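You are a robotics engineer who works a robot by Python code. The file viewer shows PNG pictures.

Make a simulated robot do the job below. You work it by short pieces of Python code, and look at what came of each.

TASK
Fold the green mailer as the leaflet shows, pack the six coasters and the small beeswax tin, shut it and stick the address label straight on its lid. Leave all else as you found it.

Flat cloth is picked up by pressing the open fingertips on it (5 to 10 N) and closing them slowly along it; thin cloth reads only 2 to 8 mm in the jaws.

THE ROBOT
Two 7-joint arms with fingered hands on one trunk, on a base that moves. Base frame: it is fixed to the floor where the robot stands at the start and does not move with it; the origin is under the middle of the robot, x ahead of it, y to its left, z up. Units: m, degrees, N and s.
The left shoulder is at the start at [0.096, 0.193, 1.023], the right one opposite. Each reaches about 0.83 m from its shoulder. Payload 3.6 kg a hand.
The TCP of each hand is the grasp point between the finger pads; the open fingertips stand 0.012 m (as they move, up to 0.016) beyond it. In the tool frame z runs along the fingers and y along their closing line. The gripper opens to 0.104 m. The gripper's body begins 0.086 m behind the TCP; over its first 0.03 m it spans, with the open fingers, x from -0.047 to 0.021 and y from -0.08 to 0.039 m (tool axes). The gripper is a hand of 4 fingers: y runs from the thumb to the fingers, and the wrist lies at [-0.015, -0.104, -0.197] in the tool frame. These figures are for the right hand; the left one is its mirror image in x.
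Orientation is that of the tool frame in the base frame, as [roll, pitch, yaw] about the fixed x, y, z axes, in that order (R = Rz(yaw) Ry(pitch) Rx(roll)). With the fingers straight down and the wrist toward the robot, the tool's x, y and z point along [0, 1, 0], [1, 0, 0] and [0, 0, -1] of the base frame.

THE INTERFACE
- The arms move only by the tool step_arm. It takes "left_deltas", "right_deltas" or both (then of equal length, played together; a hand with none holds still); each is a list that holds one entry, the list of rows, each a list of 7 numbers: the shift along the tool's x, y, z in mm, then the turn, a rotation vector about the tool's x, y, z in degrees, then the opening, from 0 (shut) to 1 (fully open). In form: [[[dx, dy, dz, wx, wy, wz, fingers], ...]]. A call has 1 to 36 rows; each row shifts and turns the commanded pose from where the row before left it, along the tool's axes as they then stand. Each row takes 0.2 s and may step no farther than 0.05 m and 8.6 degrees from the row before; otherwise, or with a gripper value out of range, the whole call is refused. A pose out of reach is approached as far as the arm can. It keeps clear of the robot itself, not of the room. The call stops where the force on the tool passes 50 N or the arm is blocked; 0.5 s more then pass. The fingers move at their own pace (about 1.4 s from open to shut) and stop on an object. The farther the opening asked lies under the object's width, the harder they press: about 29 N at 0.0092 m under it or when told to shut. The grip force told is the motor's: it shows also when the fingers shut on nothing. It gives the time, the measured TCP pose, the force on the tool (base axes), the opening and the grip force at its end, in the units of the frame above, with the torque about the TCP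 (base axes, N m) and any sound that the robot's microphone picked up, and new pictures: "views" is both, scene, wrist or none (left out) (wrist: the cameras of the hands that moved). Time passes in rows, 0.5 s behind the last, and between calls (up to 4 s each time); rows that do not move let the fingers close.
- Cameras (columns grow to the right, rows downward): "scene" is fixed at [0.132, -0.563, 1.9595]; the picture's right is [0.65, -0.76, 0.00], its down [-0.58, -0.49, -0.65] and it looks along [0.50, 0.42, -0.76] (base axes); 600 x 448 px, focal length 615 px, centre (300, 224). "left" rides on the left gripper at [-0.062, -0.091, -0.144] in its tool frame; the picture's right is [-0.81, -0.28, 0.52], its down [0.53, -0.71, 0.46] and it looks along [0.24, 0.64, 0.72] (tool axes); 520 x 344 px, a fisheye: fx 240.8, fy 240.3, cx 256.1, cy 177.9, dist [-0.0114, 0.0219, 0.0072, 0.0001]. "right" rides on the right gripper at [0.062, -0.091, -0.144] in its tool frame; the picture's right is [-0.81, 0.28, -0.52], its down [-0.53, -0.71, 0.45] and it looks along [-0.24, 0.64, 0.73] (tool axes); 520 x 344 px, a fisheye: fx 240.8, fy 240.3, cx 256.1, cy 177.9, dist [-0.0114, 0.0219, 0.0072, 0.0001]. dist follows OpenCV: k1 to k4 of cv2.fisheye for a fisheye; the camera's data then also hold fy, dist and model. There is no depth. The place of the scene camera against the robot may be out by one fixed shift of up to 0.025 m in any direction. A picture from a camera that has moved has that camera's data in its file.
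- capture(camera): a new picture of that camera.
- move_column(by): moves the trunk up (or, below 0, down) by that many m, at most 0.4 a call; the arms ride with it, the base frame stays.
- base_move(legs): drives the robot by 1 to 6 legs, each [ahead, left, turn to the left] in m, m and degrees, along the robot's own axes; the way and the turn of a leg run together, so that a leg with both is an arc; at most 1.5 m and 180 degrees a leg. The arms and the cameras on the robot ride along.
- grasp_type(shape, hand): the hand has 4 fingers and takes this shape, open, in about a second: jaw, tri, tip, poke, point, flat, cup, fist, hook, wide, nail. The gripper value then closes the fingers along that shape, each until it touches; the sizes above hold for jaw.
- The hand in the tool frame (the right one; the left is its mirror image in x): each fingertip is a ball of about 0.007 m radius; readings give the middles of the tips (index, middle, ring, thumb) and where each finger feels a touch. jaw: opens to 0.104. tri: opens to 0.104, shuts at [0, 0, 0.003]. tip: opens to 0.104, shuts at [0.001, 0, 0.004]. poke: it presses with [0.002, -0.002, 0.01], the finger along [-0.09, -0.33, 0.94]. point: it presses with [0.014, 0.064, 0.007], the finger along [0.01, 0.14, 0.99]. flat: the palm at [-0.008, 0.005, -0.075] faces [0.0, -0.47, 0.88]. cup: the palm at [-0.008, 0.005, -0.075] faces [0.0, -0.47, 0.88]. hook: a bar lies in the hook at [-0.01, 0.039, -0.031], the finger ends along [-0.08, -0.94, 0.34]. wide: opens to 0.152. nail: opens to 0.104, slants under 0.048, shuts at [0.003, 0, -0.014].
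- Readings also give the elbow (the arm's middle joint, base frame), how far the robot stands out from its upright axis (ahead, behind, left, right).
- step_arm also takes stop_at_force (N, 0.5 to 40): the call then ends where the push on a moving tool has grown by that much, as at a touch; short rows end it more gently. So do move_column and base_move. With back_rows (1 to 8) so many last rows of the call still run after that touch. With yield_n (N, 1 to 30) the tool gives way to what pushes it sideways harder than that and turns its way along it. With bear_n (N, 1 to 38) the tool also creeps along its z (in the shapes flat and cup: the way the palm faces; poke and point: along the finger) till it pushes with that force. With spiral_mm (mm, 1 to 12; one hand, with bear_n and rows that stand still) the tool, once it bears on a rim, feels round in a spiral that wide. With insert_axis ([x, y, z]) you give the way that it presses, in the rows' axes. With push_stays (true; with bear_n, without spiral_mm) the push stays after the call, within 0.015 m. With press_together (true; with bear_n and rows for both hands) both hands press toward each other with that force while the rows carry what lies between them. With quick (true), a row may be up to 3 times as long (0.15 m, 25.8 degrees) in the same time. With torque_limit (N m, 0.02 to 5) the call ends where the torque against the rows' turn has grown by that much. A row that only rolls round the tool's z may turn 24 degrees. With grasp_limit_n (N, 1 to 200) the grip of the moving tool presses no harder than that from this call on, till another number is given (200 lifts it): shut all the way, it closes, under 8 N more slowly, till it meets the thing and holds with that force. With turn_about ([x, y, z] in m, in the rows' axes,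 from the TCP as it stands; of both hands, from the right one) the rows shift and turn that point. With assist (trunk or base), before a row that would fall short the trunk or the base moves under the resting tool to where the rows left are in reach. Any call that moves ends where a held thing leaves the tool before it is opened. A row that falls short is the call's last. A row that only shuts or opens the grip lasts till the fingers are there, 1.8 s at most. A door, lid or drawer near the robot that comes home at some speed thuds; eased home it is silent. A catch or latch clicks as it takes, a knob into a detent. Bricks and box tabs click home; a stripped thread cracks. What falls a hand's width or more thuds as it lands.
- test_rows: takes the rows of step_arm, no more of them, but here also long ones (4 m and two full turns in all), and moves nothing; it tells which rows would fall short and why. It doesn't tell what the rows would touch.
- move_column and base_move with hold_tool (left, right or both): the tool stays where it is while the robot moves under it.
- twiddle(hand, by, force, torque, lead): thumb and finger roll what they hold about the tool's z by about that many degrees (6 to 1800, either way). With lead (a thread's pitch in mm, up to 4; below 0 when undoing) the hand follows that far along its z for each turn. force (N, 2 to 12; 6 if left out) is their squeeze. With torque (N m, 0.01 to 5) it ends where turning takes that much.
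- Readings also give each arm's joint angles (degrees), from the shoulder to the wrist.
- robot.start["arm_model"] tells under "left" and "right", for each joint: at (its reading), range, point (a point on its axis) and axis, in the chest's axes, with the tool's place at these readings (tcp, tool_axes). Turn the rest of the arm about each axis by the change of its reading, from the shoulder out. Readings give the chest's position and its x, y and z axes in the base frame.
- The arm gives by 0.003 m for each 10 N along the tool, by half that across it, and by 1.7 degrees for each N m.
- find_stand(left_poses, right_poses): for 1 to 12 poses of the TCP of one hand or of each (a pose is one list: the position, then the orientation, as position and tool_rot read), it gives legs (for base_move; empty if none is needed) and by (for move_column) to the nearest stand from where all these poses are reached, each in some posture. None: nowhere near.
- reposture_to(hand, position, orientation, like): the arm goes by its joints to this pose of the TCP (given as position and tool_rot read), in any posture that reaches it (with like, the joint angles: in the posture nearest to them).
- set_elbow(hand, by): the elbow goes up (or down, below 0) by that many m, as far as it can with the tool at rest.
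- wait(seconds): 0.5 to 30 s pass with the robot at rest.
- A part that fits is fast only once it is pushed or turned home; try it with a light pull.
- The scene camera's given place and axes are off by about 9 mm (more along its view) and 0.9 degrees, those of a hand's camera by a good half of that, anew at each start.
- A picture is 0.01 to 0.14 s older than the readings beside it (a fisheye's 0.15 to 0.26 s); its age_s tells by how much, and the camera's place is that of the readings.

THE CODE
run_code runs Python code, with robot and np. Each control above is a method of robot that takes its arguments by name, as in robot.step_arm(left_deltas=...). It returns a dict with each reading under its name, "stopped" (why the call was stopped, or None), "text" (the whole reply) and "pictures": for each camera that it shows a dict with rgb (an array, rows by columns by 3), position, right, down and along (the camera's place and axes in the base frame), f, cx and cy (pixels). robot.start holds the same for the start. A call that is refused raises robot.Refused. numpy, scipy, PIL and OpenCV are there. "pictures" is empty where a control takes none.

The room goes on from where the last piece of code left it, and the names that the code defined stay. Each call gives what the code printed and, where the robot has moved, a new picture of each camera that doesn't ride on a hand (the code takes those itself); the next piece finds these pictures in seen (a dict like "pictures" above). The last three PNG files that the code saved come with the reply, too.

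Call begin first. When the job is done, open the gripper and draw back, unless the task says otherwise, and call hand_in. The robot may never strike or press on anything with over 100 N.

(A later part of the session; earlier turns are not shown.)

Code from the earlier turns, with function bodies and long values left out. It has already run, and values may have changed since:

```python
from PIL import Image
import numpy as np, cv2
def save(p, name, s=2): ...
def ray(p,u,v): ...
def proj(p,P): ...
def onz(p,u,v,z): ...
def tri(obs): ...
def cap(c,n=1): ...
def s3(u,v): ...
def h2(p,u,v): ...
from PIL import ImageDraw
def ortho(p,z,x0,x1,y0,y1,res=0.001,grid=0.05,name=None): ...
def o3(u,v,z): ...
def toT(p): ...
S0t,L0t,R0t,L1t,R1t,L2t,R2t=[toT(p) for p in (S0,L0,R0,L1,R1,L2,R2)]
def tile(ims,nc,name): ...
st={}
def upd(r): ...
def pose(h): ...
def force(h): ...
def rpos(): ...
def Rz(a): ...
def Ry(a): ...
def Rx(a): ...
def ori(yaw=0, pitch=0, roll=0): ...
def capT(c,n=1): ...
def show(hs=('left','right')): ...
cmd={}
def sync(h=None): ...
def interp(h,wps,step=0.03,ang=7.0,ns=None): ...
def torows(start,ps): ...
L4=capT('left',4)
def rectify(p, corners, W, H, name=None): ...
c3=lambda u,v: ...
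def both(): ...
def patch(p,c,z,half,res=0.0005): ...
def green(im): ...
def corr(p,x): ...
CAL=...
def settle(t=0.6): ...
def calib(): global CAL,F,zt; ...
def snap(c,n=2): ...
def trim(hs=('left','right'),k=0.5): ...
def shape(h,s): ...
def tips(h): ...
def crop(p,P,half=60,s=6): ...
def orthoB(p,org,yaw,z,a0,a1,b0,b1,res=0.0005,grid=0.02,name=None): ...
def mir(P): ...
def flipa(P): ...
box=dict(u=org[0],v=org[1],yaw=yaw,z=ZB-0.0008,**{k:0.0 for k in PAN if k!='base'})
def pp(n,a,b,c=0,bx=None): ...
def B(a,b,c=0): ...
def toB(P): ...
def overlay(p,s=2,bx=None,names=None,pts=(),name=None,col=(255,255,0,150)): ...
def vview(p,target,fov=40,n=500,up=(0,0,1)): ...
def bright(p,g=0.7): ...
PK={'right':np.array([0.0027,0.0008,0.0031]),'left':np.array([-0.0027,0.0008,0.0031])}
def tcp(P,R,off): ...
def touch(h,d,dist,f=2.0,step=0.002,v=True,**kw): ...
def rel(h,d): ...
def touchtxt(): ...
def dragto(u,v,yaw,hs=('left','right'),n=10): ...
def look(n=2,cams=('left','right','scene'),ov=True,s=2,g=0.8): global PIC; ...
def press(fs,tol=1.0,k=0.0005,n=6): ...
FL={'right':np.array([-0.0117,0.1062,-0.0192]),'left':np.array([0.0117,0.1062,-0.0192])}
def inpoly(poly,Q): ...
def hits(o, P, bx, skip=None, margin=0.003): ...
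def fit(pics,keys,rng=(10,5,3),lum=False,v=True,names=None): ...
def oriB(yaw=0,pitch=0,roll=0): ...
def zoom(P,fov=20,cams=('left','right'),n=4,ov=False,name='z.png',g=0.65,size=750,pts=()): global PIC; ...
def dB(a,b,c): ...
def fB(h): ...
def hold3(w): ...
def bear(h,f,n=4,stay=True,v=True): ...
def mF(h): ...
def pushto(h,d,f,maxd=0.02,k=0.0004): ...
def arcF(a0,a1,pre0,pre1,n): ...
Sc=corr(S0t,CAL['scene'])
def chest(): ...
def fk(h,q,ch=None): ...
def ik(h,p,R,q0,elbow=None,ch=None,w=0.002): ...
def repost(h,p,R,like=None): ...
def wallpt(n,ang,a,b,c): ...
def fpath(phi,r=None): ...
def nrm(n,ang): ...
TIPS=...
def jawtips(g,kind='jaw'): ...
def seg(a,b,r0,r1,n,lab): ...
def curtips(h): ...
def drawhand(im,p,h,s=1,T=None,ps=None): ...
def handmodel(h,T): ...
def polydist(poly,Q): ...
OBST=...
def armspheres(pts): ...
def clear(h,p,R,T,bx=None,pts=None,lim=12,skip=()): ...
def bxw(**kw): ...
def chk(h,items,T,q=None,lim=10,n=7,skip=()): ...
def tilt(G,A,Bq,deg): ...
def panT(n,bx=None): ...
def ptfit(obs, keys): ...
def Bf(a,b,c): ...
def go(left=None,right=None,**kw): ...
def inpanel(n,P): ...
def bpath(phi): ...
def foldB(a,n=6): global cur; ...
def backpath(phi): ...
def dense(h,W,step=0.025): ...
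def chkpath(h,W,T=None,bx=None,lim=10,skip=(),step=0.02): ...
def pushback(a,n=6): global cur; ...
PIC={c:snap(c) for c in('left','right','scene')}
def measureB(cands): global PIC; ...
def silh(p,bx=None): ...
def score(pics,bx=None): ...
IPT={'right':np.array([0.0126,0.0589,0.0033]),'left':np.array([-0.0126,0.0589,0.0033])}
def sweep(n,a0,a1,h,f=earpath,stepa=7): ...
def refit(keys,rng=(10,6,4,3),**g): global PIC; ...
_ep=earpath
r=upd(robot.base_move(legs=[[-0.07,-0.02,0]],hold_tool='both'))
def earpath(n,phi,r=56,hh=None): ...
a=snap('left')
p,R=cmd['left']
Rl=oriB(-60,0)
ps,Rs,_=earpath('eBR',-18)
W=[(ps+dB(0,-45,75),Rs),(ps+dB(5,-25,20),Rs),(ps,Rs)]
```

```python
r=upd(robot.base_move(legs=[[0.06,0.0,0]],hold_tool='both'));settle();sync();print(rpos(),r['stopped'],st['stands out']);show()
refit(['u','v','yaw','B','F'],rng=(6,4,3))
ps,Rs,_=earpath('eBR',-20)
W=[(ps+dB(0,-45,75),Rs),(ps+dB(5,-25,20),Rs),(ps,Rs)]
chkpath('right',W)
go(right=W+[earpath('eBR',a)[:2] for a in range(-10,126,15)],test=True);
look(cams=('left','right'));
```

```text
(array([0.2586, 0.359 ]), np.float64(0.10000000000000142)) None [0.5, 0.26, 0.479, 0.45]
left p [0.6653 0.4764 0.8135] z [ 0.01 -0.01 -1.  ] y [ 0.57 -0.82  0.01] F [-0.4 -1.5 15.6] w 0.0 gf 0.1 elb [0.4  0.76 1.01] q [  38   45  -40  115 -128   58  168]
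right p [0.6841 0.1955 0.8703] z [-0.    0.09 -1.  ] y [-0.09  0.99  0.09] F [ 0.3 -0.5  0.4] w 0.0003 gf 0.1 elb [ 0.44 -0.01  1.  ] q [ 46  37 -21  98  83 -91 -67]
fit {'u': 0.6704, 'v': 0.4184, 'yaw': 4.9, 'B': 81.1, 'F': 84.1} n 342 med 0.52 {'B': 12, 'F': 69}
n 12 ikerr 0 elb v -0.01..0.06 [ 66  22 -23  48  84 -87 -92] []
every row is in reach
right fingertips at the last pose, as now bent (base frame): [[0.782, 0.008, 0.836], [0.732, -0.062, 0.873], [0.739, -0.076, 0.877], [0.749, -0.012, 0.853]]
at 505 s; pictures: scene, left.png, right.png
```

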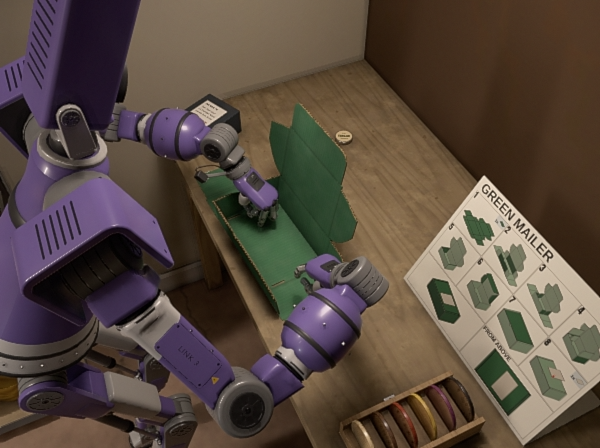

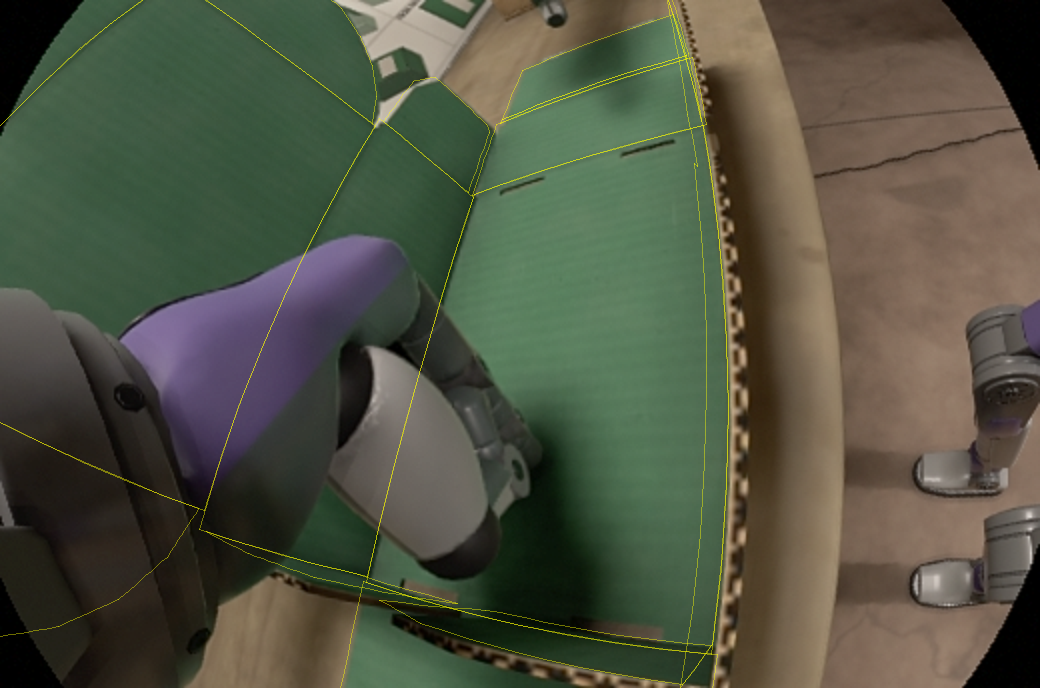

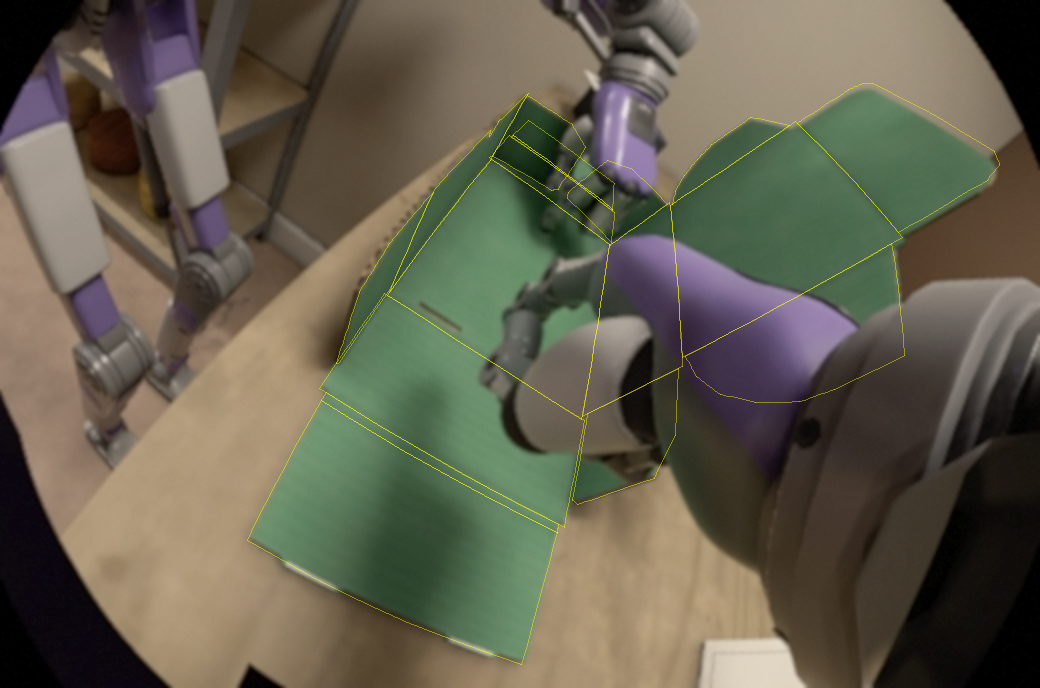

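```python
box.update(F=81.5,eFL=88,eBL=87)
go(right=W);trim(['right'])
sweep('eBR',-20,127,'right');settle(0.6);box['eBR']=126
sweep('eBR',127,64,'right',f=lambda n,x:earpath(n,x,hh=22))
refit(['B'],eBR=87,rng=(6,4,3));fit(PIC,['eBR'],rng=(10,6,3),lum=True)
look(cams=('left','right'));
```

```text
right p [0.8069 0.2036 0.8234] z [-0.    0.26 -0.97] y [0.   0.97 0.26] F [-0.5  0.6 -0.2] w 0.0003 gf 0.0 elb [0.54 0.07 1.03] q [ 66  22 -23  48  83 -87 -92]
eBR 127 [-0.4 -0.9  0.7] ['left_touch: [[-0.0045, 0.0048, 0.0107], -, -, -]', 'right_touch: [[0.0109, 0.0698, 0.0041], -, -, -]'] [ 28.  28. -17. 108.  64. -63. -44.]
eBR 64 [-0.  0.  0.] ['left_touch: [[-0.005, 0.0058, 0.0109], -, -, -]'] [ 41.  32. -18.  87.  84. -76. -71.]
fit {'B': 83.8} n 392 med 0.57 {'B': 16}
fit {'eBR': 88.1} n 389 med 0.52 {'eBR': 19}
at 518 s; pictures: scene, left.png, right.png
```

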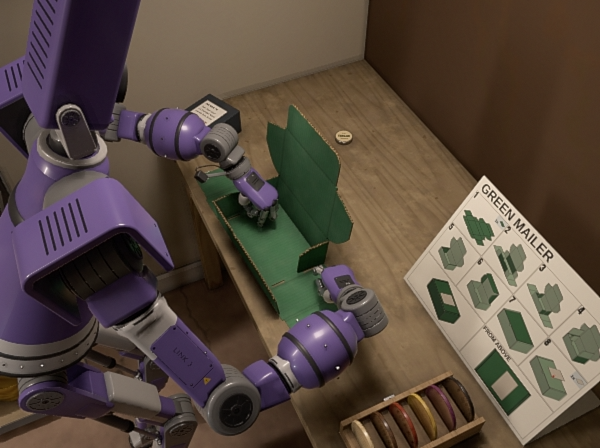

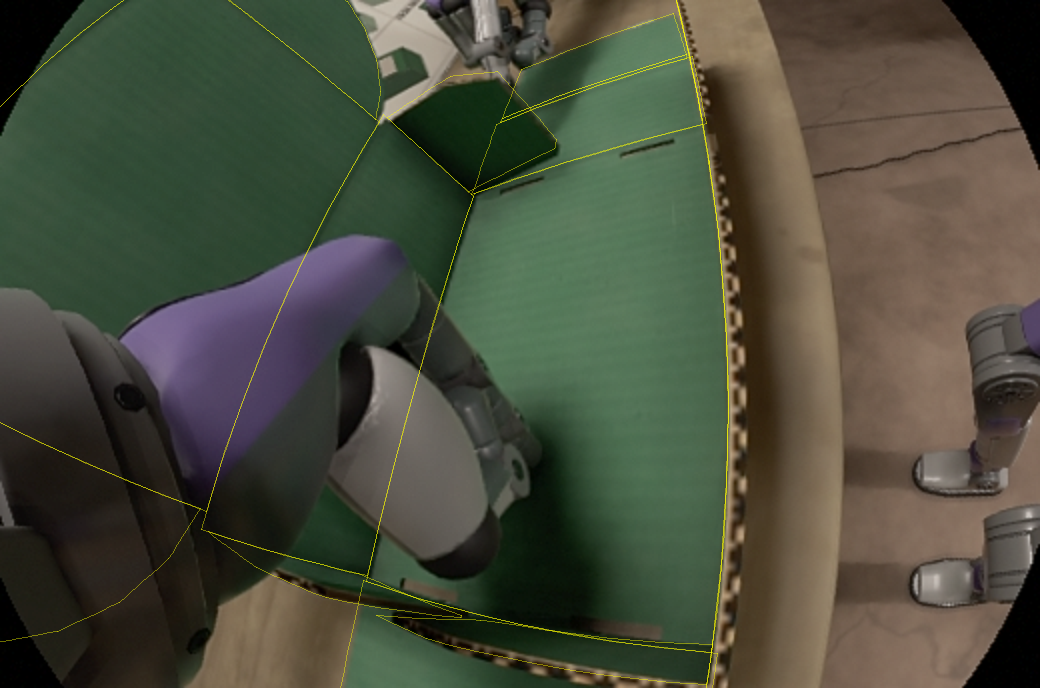

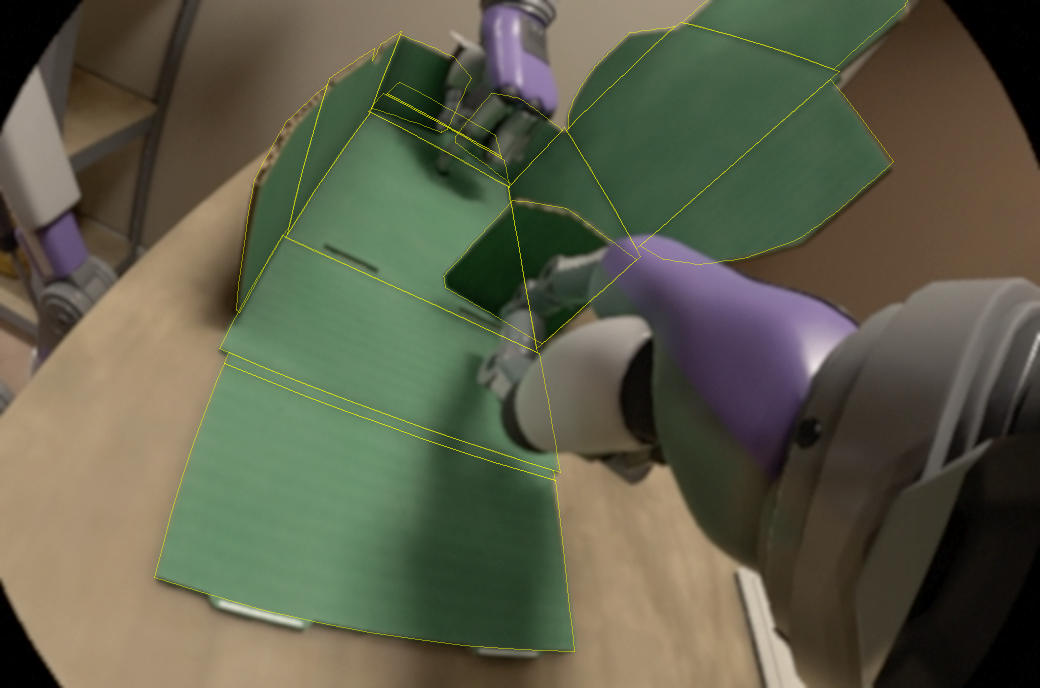

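```python
p,R=cmd['right'];go(right=[(p+dB(-5,-20,15),R),(p+dB(-10,-25,100),R)],v=False)
r=upd(robot.base_move(legs=[[-0.06,0.0,0]],hold_tool='both'));settle();sync();print(rpos(),r['stopped']);show()
refit(['u','v','yaw','B'],rng=(6,4,3))
ps,Rs,_=earpath('eFR',-20)
W=[(ps+dB(0,-10,75),Rs),(ps,Rs)]
chkpath('right',W)
r=go(right=W+[earpath('eFR',a)[:2] for a in range(-10,126,15)],test=True)
if 'every row' in r['text']:
    go(right=W);trim(['right'])
    sweep('eFR',-20,125,'right');settle(0.6)
    sweep('eFR',125,64,'right',f=lambda n,x:earpath(n,x,hh=22))
    refit(['B'],eFR=88,rng=(6,4,3));fit(PIC,['eFR','eBR'],rng=(10,6,3),lum=True)
    look(cams=('left','right'));
```

```text
(array([0.1988, 0.3581]), np.float64(0.0)) None
left p [0.6644 0.4759 0.8139] z [ 0.01 -0.01 -1.  ] y [ 0.57 -0.82  0.01] F [-4.2 -0.  18.3] w 0.0 gf 0.0 elb [0.38 0.73 1.  ] q [  47   39  -40  102 -123   59  160]
right p [0.7139 0.1869 0.9177] z [ 0.04  0.26 -0.97] y [0.16 0.95 0.26] F [-0.  -0.1 -0.1] w 0.0958 gf 0.1 elb [0.42 0.   1.02] q [ 56  34 -17  82  88 -86 -65]
fit {'u': 0.6705, 'v': 0.4183, 'yaw': 5.1, 'B': 84.1} n 378 med 0.5 {'B': 16}
n 13 ikerr 4 elb v -0.04..0.00 [  4  33  -3 133  41 -68 -15] []
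every row is in reach
right fingertips at the last pose, as now bent (base frame): [[0.726, 0.028, 0.834], [0.722, -0.048, 0.887], [0.735, -0.056, 0.892], [0.71, -0.001, 0.859]]
right p [0.5403 0.1954 0.8375] z [ 0.04  0.03 -1.  ] y [0.76 0.65 0.05] F [-0.5  0.1 -0.7] w 0.0958 gf 0.0 elb [ 0.21 -0.03  0.99] q [  5  41  -8 134  41 -63  -8]
eFR 125 [ 0.5 -0.6  0.2] ['left_touch: [[-0.0043, 0.0058, 0.0109], -, -, -]', 'right_touch: [[0.0189, 0.0682, 0.0048], -, -, -]'] [ 53.  31. -33.  80.  90. -77. -76.]
eFR 64 [ 0.2 -0.2  0.1] ['left_touch: [[-0.0042, 0.0059, 0.0109], -, -, -]'] [ 41.  44. -30. 103.  73. -65. -42.]
fit {'B': 84.1} n 331 med 0.98 {'B': 17}
fit {'eFR': 90.1, 'eBR': 89.8} n 331 med 0.95 {'eFR': 17, 'eBR': 15}
at 534 s; pictures: scene, left.png, right.png
```

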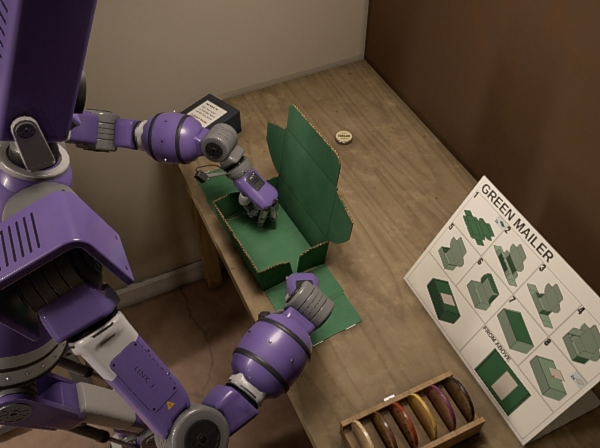

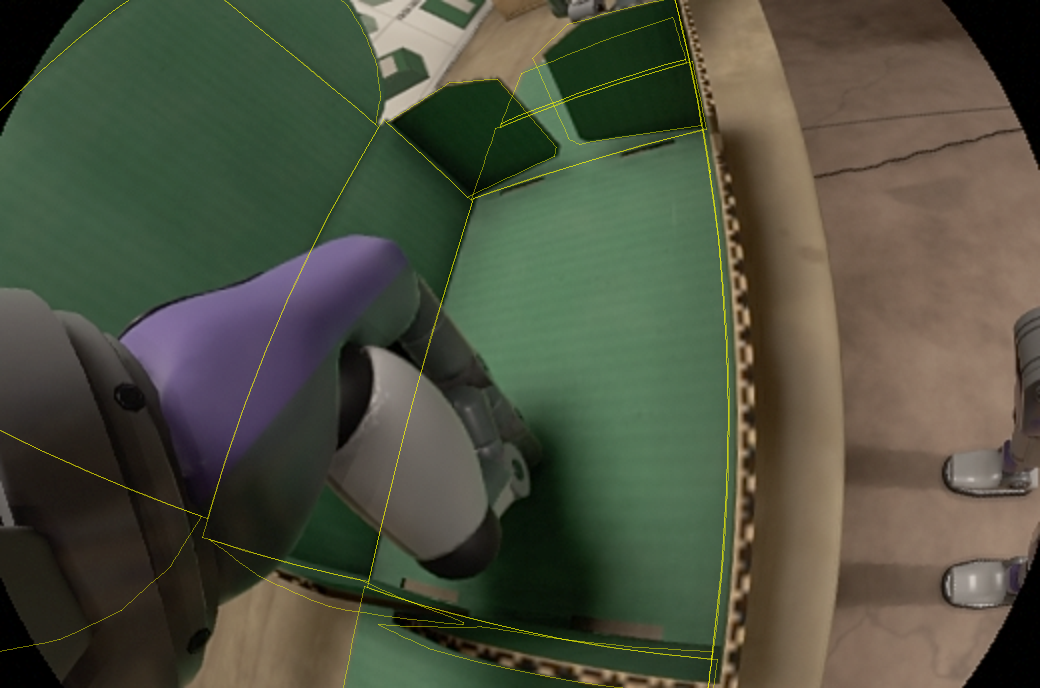

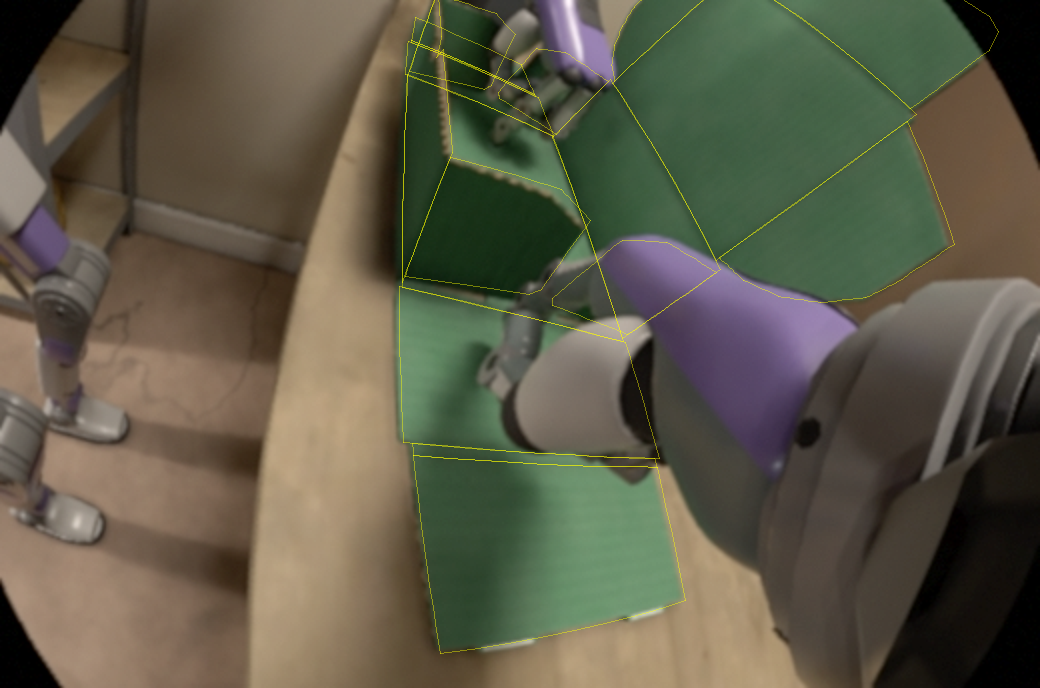

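```python
box.update(F=79)
p,R=cmd['right'];go(right=[(p+dB(-5,-25,15),R),(p+dB(0,-35,110),R)],v=False)
shape('right','flat')
RK=[]
for P_,R_ in[([0.66,0.05,0.99],ori(-25,0)),([0.70,-0.10,1.02],ori(-30,-5))]:
    W=[(np.array(P_),R_)];chkpath('right',W)
    r=go(right=W,test=True)
    if 'every row' in r['text']:
        go(right=W);settle();RK.append(snap('right',4))
for k,p in enumerate(RK): save(bright(p),'r%d.png'%k)
```

```text
n 10 ikerr 0 elb v -0.09..-0.07 [  44   52  -13  127   33 -102   55] []
every row is in reach
right fingertips at the last pose, as now bent (base frame): [[0.691, -0.294, 1.011], [0.68, -0.315, 1.006], [0.657, -0.321, 1.009], [0.689, -0.246, 1.037]]
right p [0.66   0.0488 0.9899] z [-0.  0. -1.] y [ 0.9  -0.43 -0.  ] F [ 0.5  0.  -0.4] w 0.0 gf 0.0 elb [ 0.35 -0.08  1.07] q [  45   55  -16  127   34 -100   58]
n 8 ikerr 0 elb v -0.10..-0.09 [ 52  62  -8  99  46 -91  38] []
every row is in reach
right fingertips at the last pose, as now bent (base frame): [[0.658, -0.451, 1.029], [0.649, -0.476, 1.028], [0.626, -0.482, 1.034], [0.663, -0.407, 1.06]]
right p [ 0.6979 -0.1019  1.0192] z [-0.08  0.05 -1.  ] y [ 0.86 -0.5  -0.09] F [-0.7 -0.4 -1. ] w 0.0 gf 0.1 elb [ 0.36 -0.1   1.11] q [ 52  62  -8  99  47 -91  38]
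  err right [-2.1207 -1.866  -0.8   ] 0.6
at 543 s; pictures: scene, r0.png, r1.png
```

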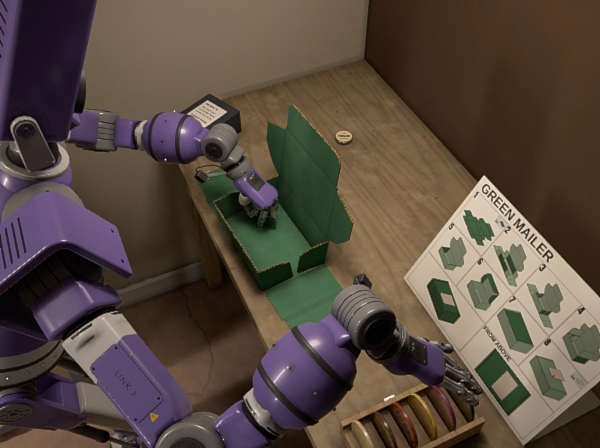

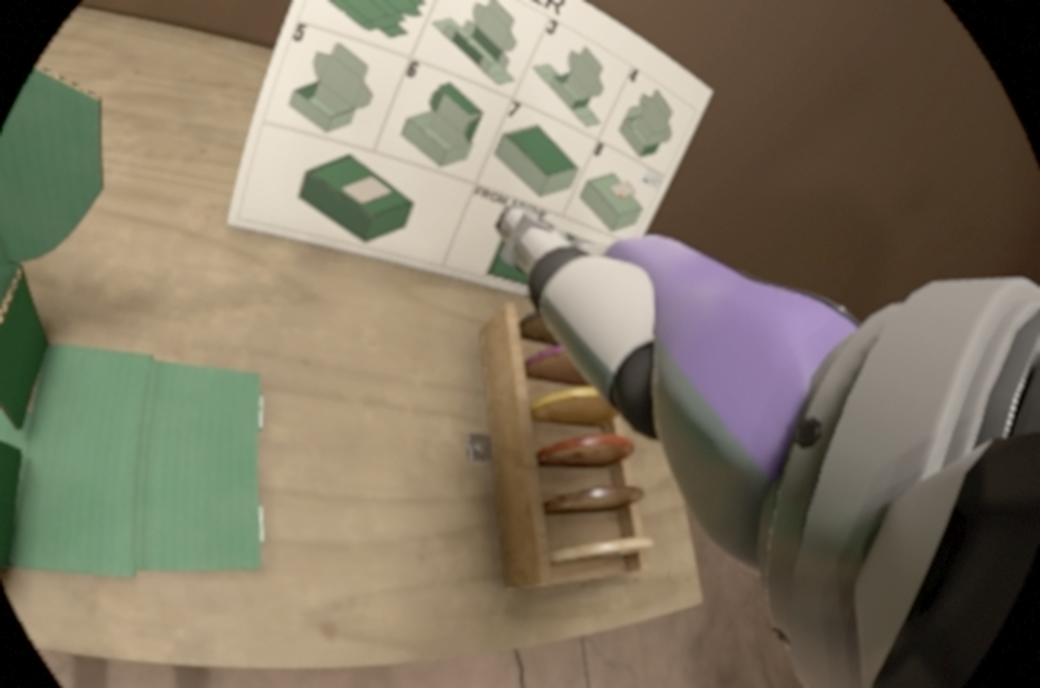

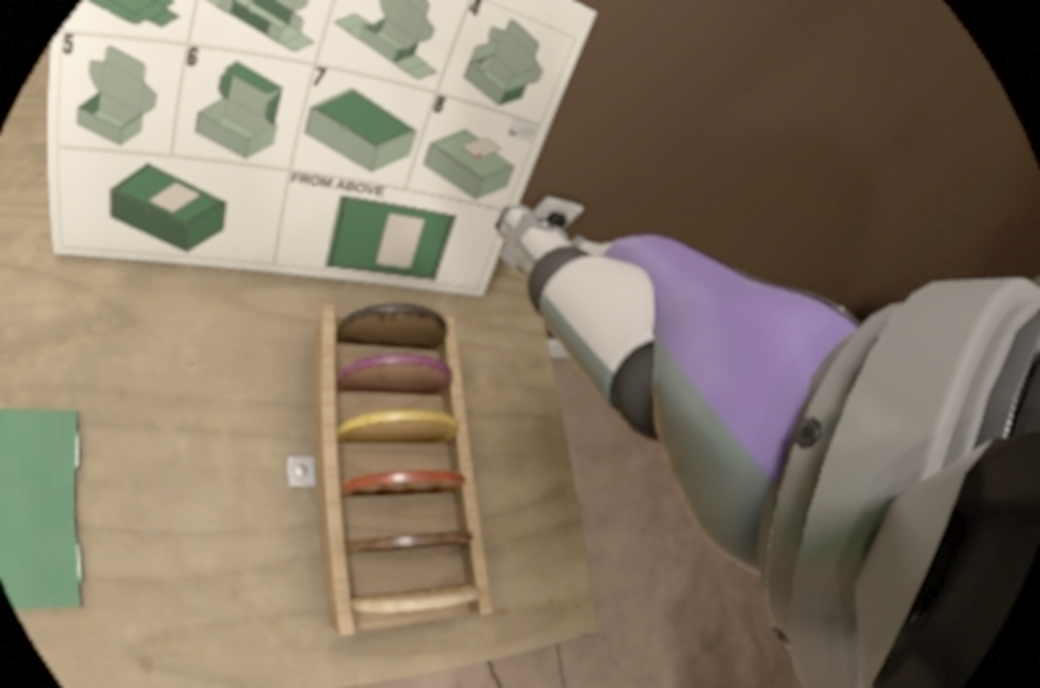

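```python
print('rack near-left top',tri([h2(RK[0],546,581),h2(RK[1],347,634),(Sc,*s3(1024,1270)[1:])]))
print('rack far-left top',tri([h2(RK[0],511,305),h2(RK[1],328,307),(Sc,*s3(1352,1120)[1:])]))
print('rack far-right top',tri([h2(RK[1],450,316),(Sc,*s3(1452,1255)[1:])]))
print('near-right top',tri([h2(RK[0],634,569),h2(RK[1],487,612)]))
def plane_img(p,u,v0=-0.04,v1=-0.19,z0=0.79,z1=0.92,res=0.0004):
    V,Z=np.meshgrid(np.arange(v0,v1,-res),np.arange(z1,z0,-res));uv=proj(p,np.stack([np.full_like(V,u),V,Z],-1)).astype(np.float32)
    im=Image.fromarray(cv2.remap(p['rgb'],uv[...,0],uv[...,1],cv2.INTER_CUBIC));d=ImageDraw.Draw(im,'RGBA')
    for z in np.arange(0.80,z1,0.02): r=(z1-z)/res;d.line([(0,r),(im.width,r)],fill=(255,255,255,60));d.text((2,r),'%.2f'%z)
    for v in np.arange(-0.06,v1,-0.02): c=(v0-v)/res;d.line([(c,0),(c,im.height)],fill=(255,255,255,60));d.text((c,2),'%.2f'%v)
    return im
L4c=corr(L4,CAL['left']);L2c=corr(L2t,CAL['left']);R2c=corr(R2t,CAL['right'])
tile([plane_img(bright(p),u) for u in(0.795,0.805) for p in(Sc,L4c,L2c,RK[1])],4,'o.png');
```

```text
rack near-left top (array([ 0.6091, -0.0638,  0.8507]), [np.float64(0.0006816348638538477), np.float64(0.0008036675120336121), np.float64(0.0008220633148328014)])
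rack far-left top (array([ 0.846 , -0.0615,  0.8488]), [np.float64(0.0009107650597860259), np.float64(0.0010286173910412798), np.float64(0.0005249602640662949)])
rack far-right top (array([ 0.8503, -0.1634,  0.8507]), [np.float64(0.0006471951361284455), np.float64(0.0006471951361283387)])
near-right top (array([ 0.6091, -0.177 ,  0.8264]), [np.float64(0.0016150643724251962), np.float64(0.0016150643724252179)])
at 543 s; pictures: o.png
```

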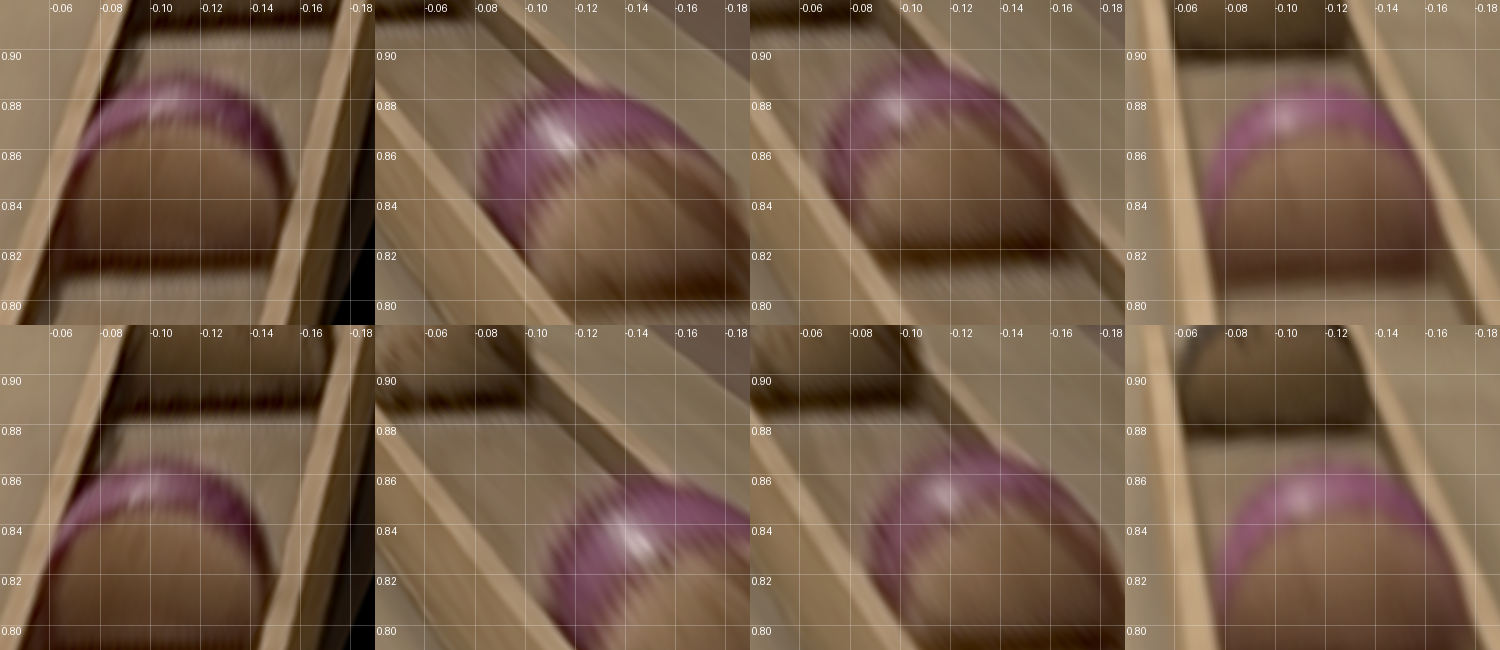

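```python
OBST['rack']=([(605,-55),(852,-55),(852,-172),(605,-172)],852);OBST['coast']=([(610,-72),(845,-72),(845,-158),(610,-158)],898)
def lift_off(h,d=0.025):
    go(**{h:rel(h,[0,0,d])},step=0.008,v=False);sync(h)
Rr=oriB(48,12)
hdR=Rr[:,1]*[1,1,0];hdR/=np.linalg.norm(hdR)
Pin=B(5,-252,13)
W=[(np.array([0.62,0.02,0.98]),ori(20,5)),(tcp(Pin-hdR*0.08+[0,0,0.06],Rr,FL['right']),Rr),(tcp(Pin-hdR*0.075,Rr,FL['right']),Rr)]
chkpath('right',W);r=go(right=W,test=True)
go(right=W);trim(['right'])
lift_off('left');go(left=rel('left',[0,0,0.1]),v=False);shape('left','tip');go(left=[(None,None,0.35)],v=False);print(st['left_fingertips'])
refit(['u','v','yaw','B'],rng=(6,4,3));fit(PIC,['eFR','eBR','F'],rng=(6,3),lum=True)
Rl=oriB(-90,0)
Pp=pp('eBR',76+60,-117.5-52,0)
print(toB(Pp))
W=[(Pp+[0,0,0.065],Rl),(Pp+[0,0,0.003],Rl)]
chkpath('left',W);go(left=W,test=True);
```

```text
n 20 ikerr 0 elb v -0.11..-0.04 [  9  40  11  92  88 -64 -73] [(3, 19, 'table/indextip'), (6, 19, 'table/middletip'), (8, 19, 'table/index'), (9, 19, 'table/ringtip'), (10, 19, 'iR/indextip')]
every row is in reach
right fingertips at the last pose, as now bent (base frame): [[0.615, -0.159, 0.81], [0.638, -0.172, 0.813], [0.64, -0.196, 0.816], [0.565, -0.153, 0.83]]
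right p [0.5833 0.0354 0.7724] z [ 0.12  0.17 -0.98] y [0.59 0.78 0.21] F [ 0.7  0.7 -0.8] w 0.0 gf 0.0 elb [ 0.23 -0.05  1.  ] q [  9  44   7  92  91 -60 -73]
[[0.0005, 0.0238, 0.0032], [0.0085, -0.0045, -0.047], [0.0251, -0.007, -0.0548], [-0.0003, -0.0266, 0.0024]]
fit {'u': 0.6677, 'v': 0.4172, 'yaw': 5.1, 'B': 83.4} n 383 med 0.48 {'B': 17}
fit {'eFR': 87.4, 'eBR': 89.1, 'F': 82.5} n 394 med 0.45 {'eFR': 26, 'eBR': 26, 'F': 63}
[  31.2271 -118.3144   65.5647]
n 14 ikerr 0 elb v 0.60..0.74 [  71   12  -51   77 -113   73  139] [(9, 13, 'eBR/middle'), (10, 13, 'eBR/ring')]
every row is in reach
left fingertips at the last pose, as now bent (base frame): [[0.761, -0.043, 0.864], [0.779, -0.018, 0.915], [0.795, -0.021, 0.923], [0.778, 0.005, 0.865]]
at 553 s; pictures: scene
```

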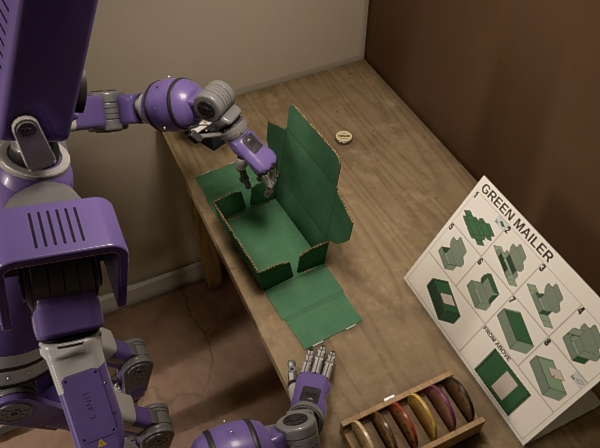

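```python
go(left=W[:1]);trim(['left']);go(left=W[1:],step=0.02)
go(left=[(None,None,0.0)],grasp_limit_n=8,v=False);settle();print(touchtxt(),st['left_fingertips'])
GL0=cmd['left'];b_rest=dict(box)
go(left=[tilt(GL0,B(71,287),B(-71,287),d) for d in np.linspace(0,4.5,6)[1:]])
refit(['u','v','z','yaw','roll','pit'],rng=(15,8,4),roll=-4,z=0.818)
fit(PIC,['u','v','z','yaw','roll','pit','B','sR','sL'],rng=(5,3),lum=True)
print(pp('iR',-71,-287),pp('iR',71,-287))
look(cams=('right','scene'));
```

```text
left p [0.7092 0.3023 0.932 ] z [-0.  0. -1.] y [ 0.09 -1.   -0.  ] F [ 0.5  0.2 -0.7] w 0.0355 gf 0.0 elb [0.51 0.6  1.05] q [  75   12  -50   82 -112   79  144]
left p [0.7097 0.3007 0.8675] z [ 0. -0. -1.] y [ 0.09 -1.    0.  ] F [-0.2  0.9  0.4] w 0.0355 gf 0.0 elb [0.49 0.59 1.03] q [  71   12  -51   76 -114   72  138]
  err left [ 0.326  -1.4511 -2.0647] 0.1
['left_touch: [[-0.0021, -0.0008, 0.0043], -, -, [0.0005, -0.0041, 0.0028]]'] [[-0.0022, 0.0034, 0.0045], [0.0094, -0.004, -0.054], [0.0255, -0.0059, -0.0624], [0.0007, -0.0097, 0.0031]]
left p [0.708  0.3073 0.8991] z [ 0.01 -0.08 -1.  ] y [ 0.09 -0.99  0.08] F [ 0.1 -0.2 -1.5] w 0.0001 gf 8.2 elb [0.49 0.61 1.03] q [  70   15  -48   82 -110   73  139]
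  err left [-0.7678 -1.4591 -2.0539] 0.1
fit {'u': 0.6603, 'v': 0.4123, 'z': 0.8236, 'yaw': 2.5, 'roll': -6.1, 'pit': 6.4} n 288 med 0.94 {}
fit {'u': 0.6626, 'v': 0.4151, 'z': 0.8172, 'yaw': 3.0, 'roll': -5.4, 'pit': 0.2, 'B': 77.7, 'sR': 0.5, 'sL': 4.0} n 305 med 0.39 {'B': 14, 'sR': 29, 'sL': 9}
[0.6069 0.1261 0.8457] [0.7487 0.1336 0.8451]
at 561 s; pictures: scene, right.png, scene.png
```

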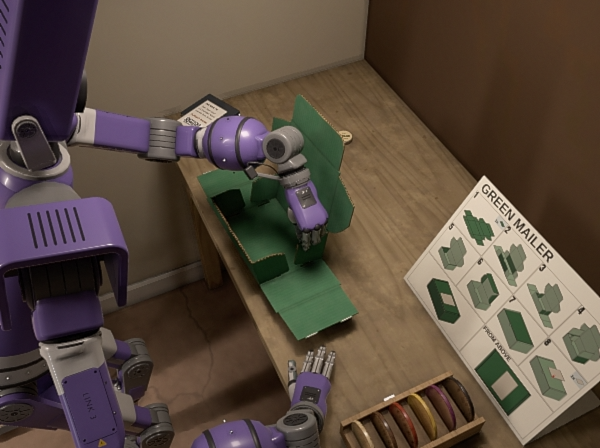

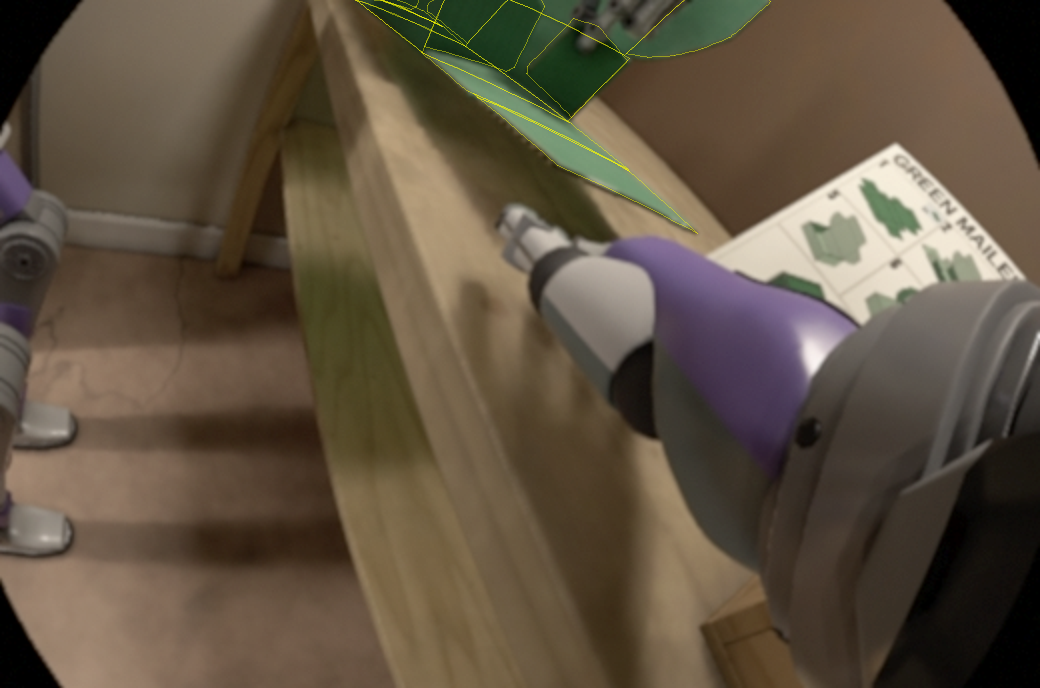

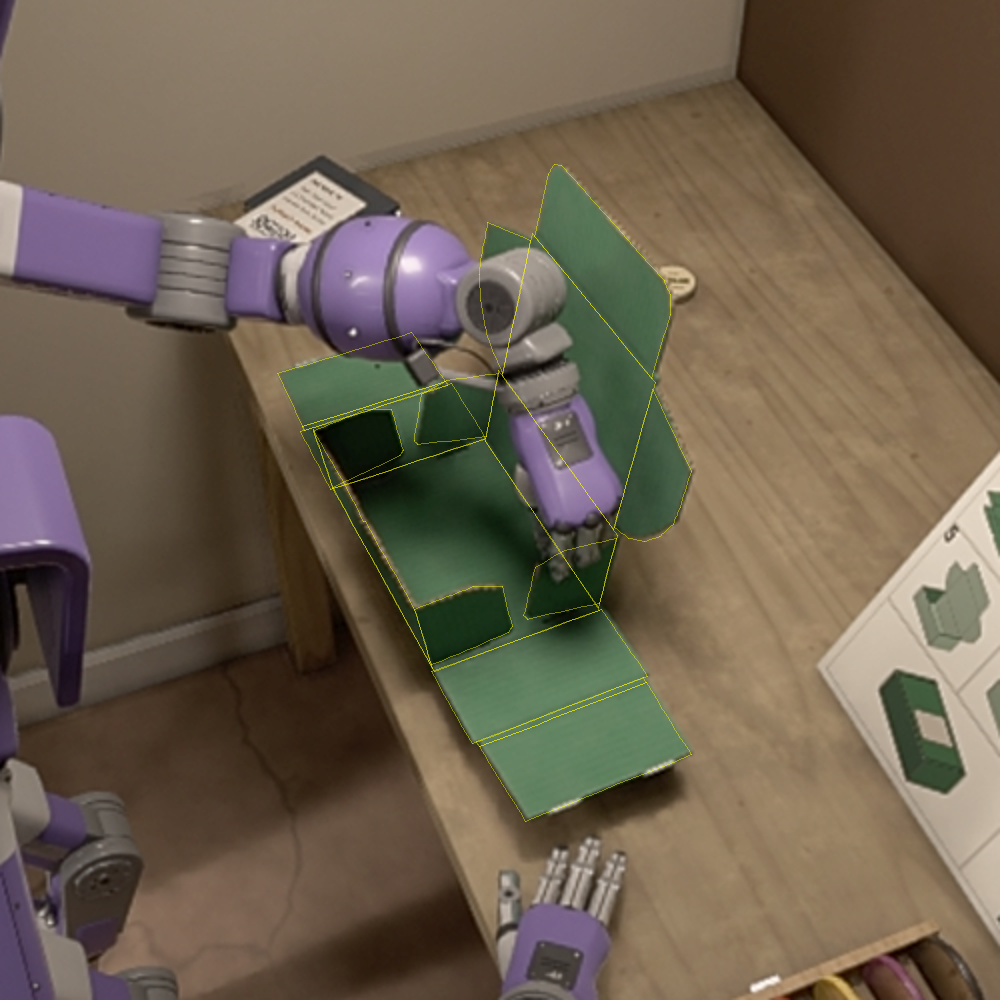

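```python
R2=ori(53,14);R3=ori(55,24)
W=[(tcp([0.668,0.150,0.815],R2,FL['right']),R2),(tcp([0.680,0.172,0.826],R3,FL['right']),R3)]
chkpath('right',W);go(right=W,step=0.01);print(touchtxt())
go(left=[tilt(GL0,B(71,287),B(-71,287),d) for d in (3.8,3.0,2.2)]);print(touchtxt())
go(left=[(None,None,0.3)],v=False,grasp_limit_n=200);go(left=rel('left',[0,0.002,0.06]),step=0.015,v=False)
refit(['u','v','z','yaw','roll','pit','B','sR'],rng=(10,6,4),roll=-3,z=0.811,B=81,pit=0)
print(touchtxt());look(cams=('right','scene'));
```

```text
n 5 ikerr 0 elb v -0.04..-0.01 [ 15  34   4  87  95 -60 -82] [(-4, 4, 'iR/middle'), (-3, 4, 'iR/index'), (2, 4, 'iR/thumb'), (2, 4, 'iR/thumbtip'), (3, 0, 'table/indextip'), (6, 0, 'table/middletip'), (6, 4, 'iR/ring'), (7, 4, 'iR/middletip')]
right p [0.6194 0.106  0.7637] z [ 0.23  0.33 -0.92] y [0.53 0.75 0.4 ] F [-0.2  0.4 -0.6] w 0.0 gf 0.0 elb [ 0.25 -0.01  0.97] q [ 15  34   3  87  96 -59 -82]
  err right [ 0.1616  0.3749 -1.5645] 0.3
['left_touch: [[-0.0015, -0.0007, 0.0041], -, -, [-0.0007, -0.0035, 0.0025]]']
left p [0.7074 0.3052 0.8828] z [ 0.   -0.04 -1.  ] y [ 0.09 -1.    0.04] F [-0.6  0.9  0.2] w 0.0001 gf 7.4 elb [0.49 0.61 1.03] q [  70   13  -50   79 -112   73  139]
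  err left [-1.8524 -0.2326 -2.0999] 0.2
['left_touch: [[-0.0022, -0.0005, 0.004], -, -, [-0.0011, -0.0045, 0.0026]]', 'right_touch: [-, [-0.0084, 0.0711, -0.0596], -, -]']
fit {'u': 0.6623, 'v': 0.4166, 'z': 0.8067, 'yaw': 2.9, 'roll': -2.6, 'pit': 1.1, 'B': 78.1, 'sR': 9.6} n 314 med 0.5 {'B': 13, 'sR': 31}
['right_touch: [-, [-0.0093, 0.0779, -0.0591], -, -]']
at 569 s; pictures: scene, right.png, scene.png
```

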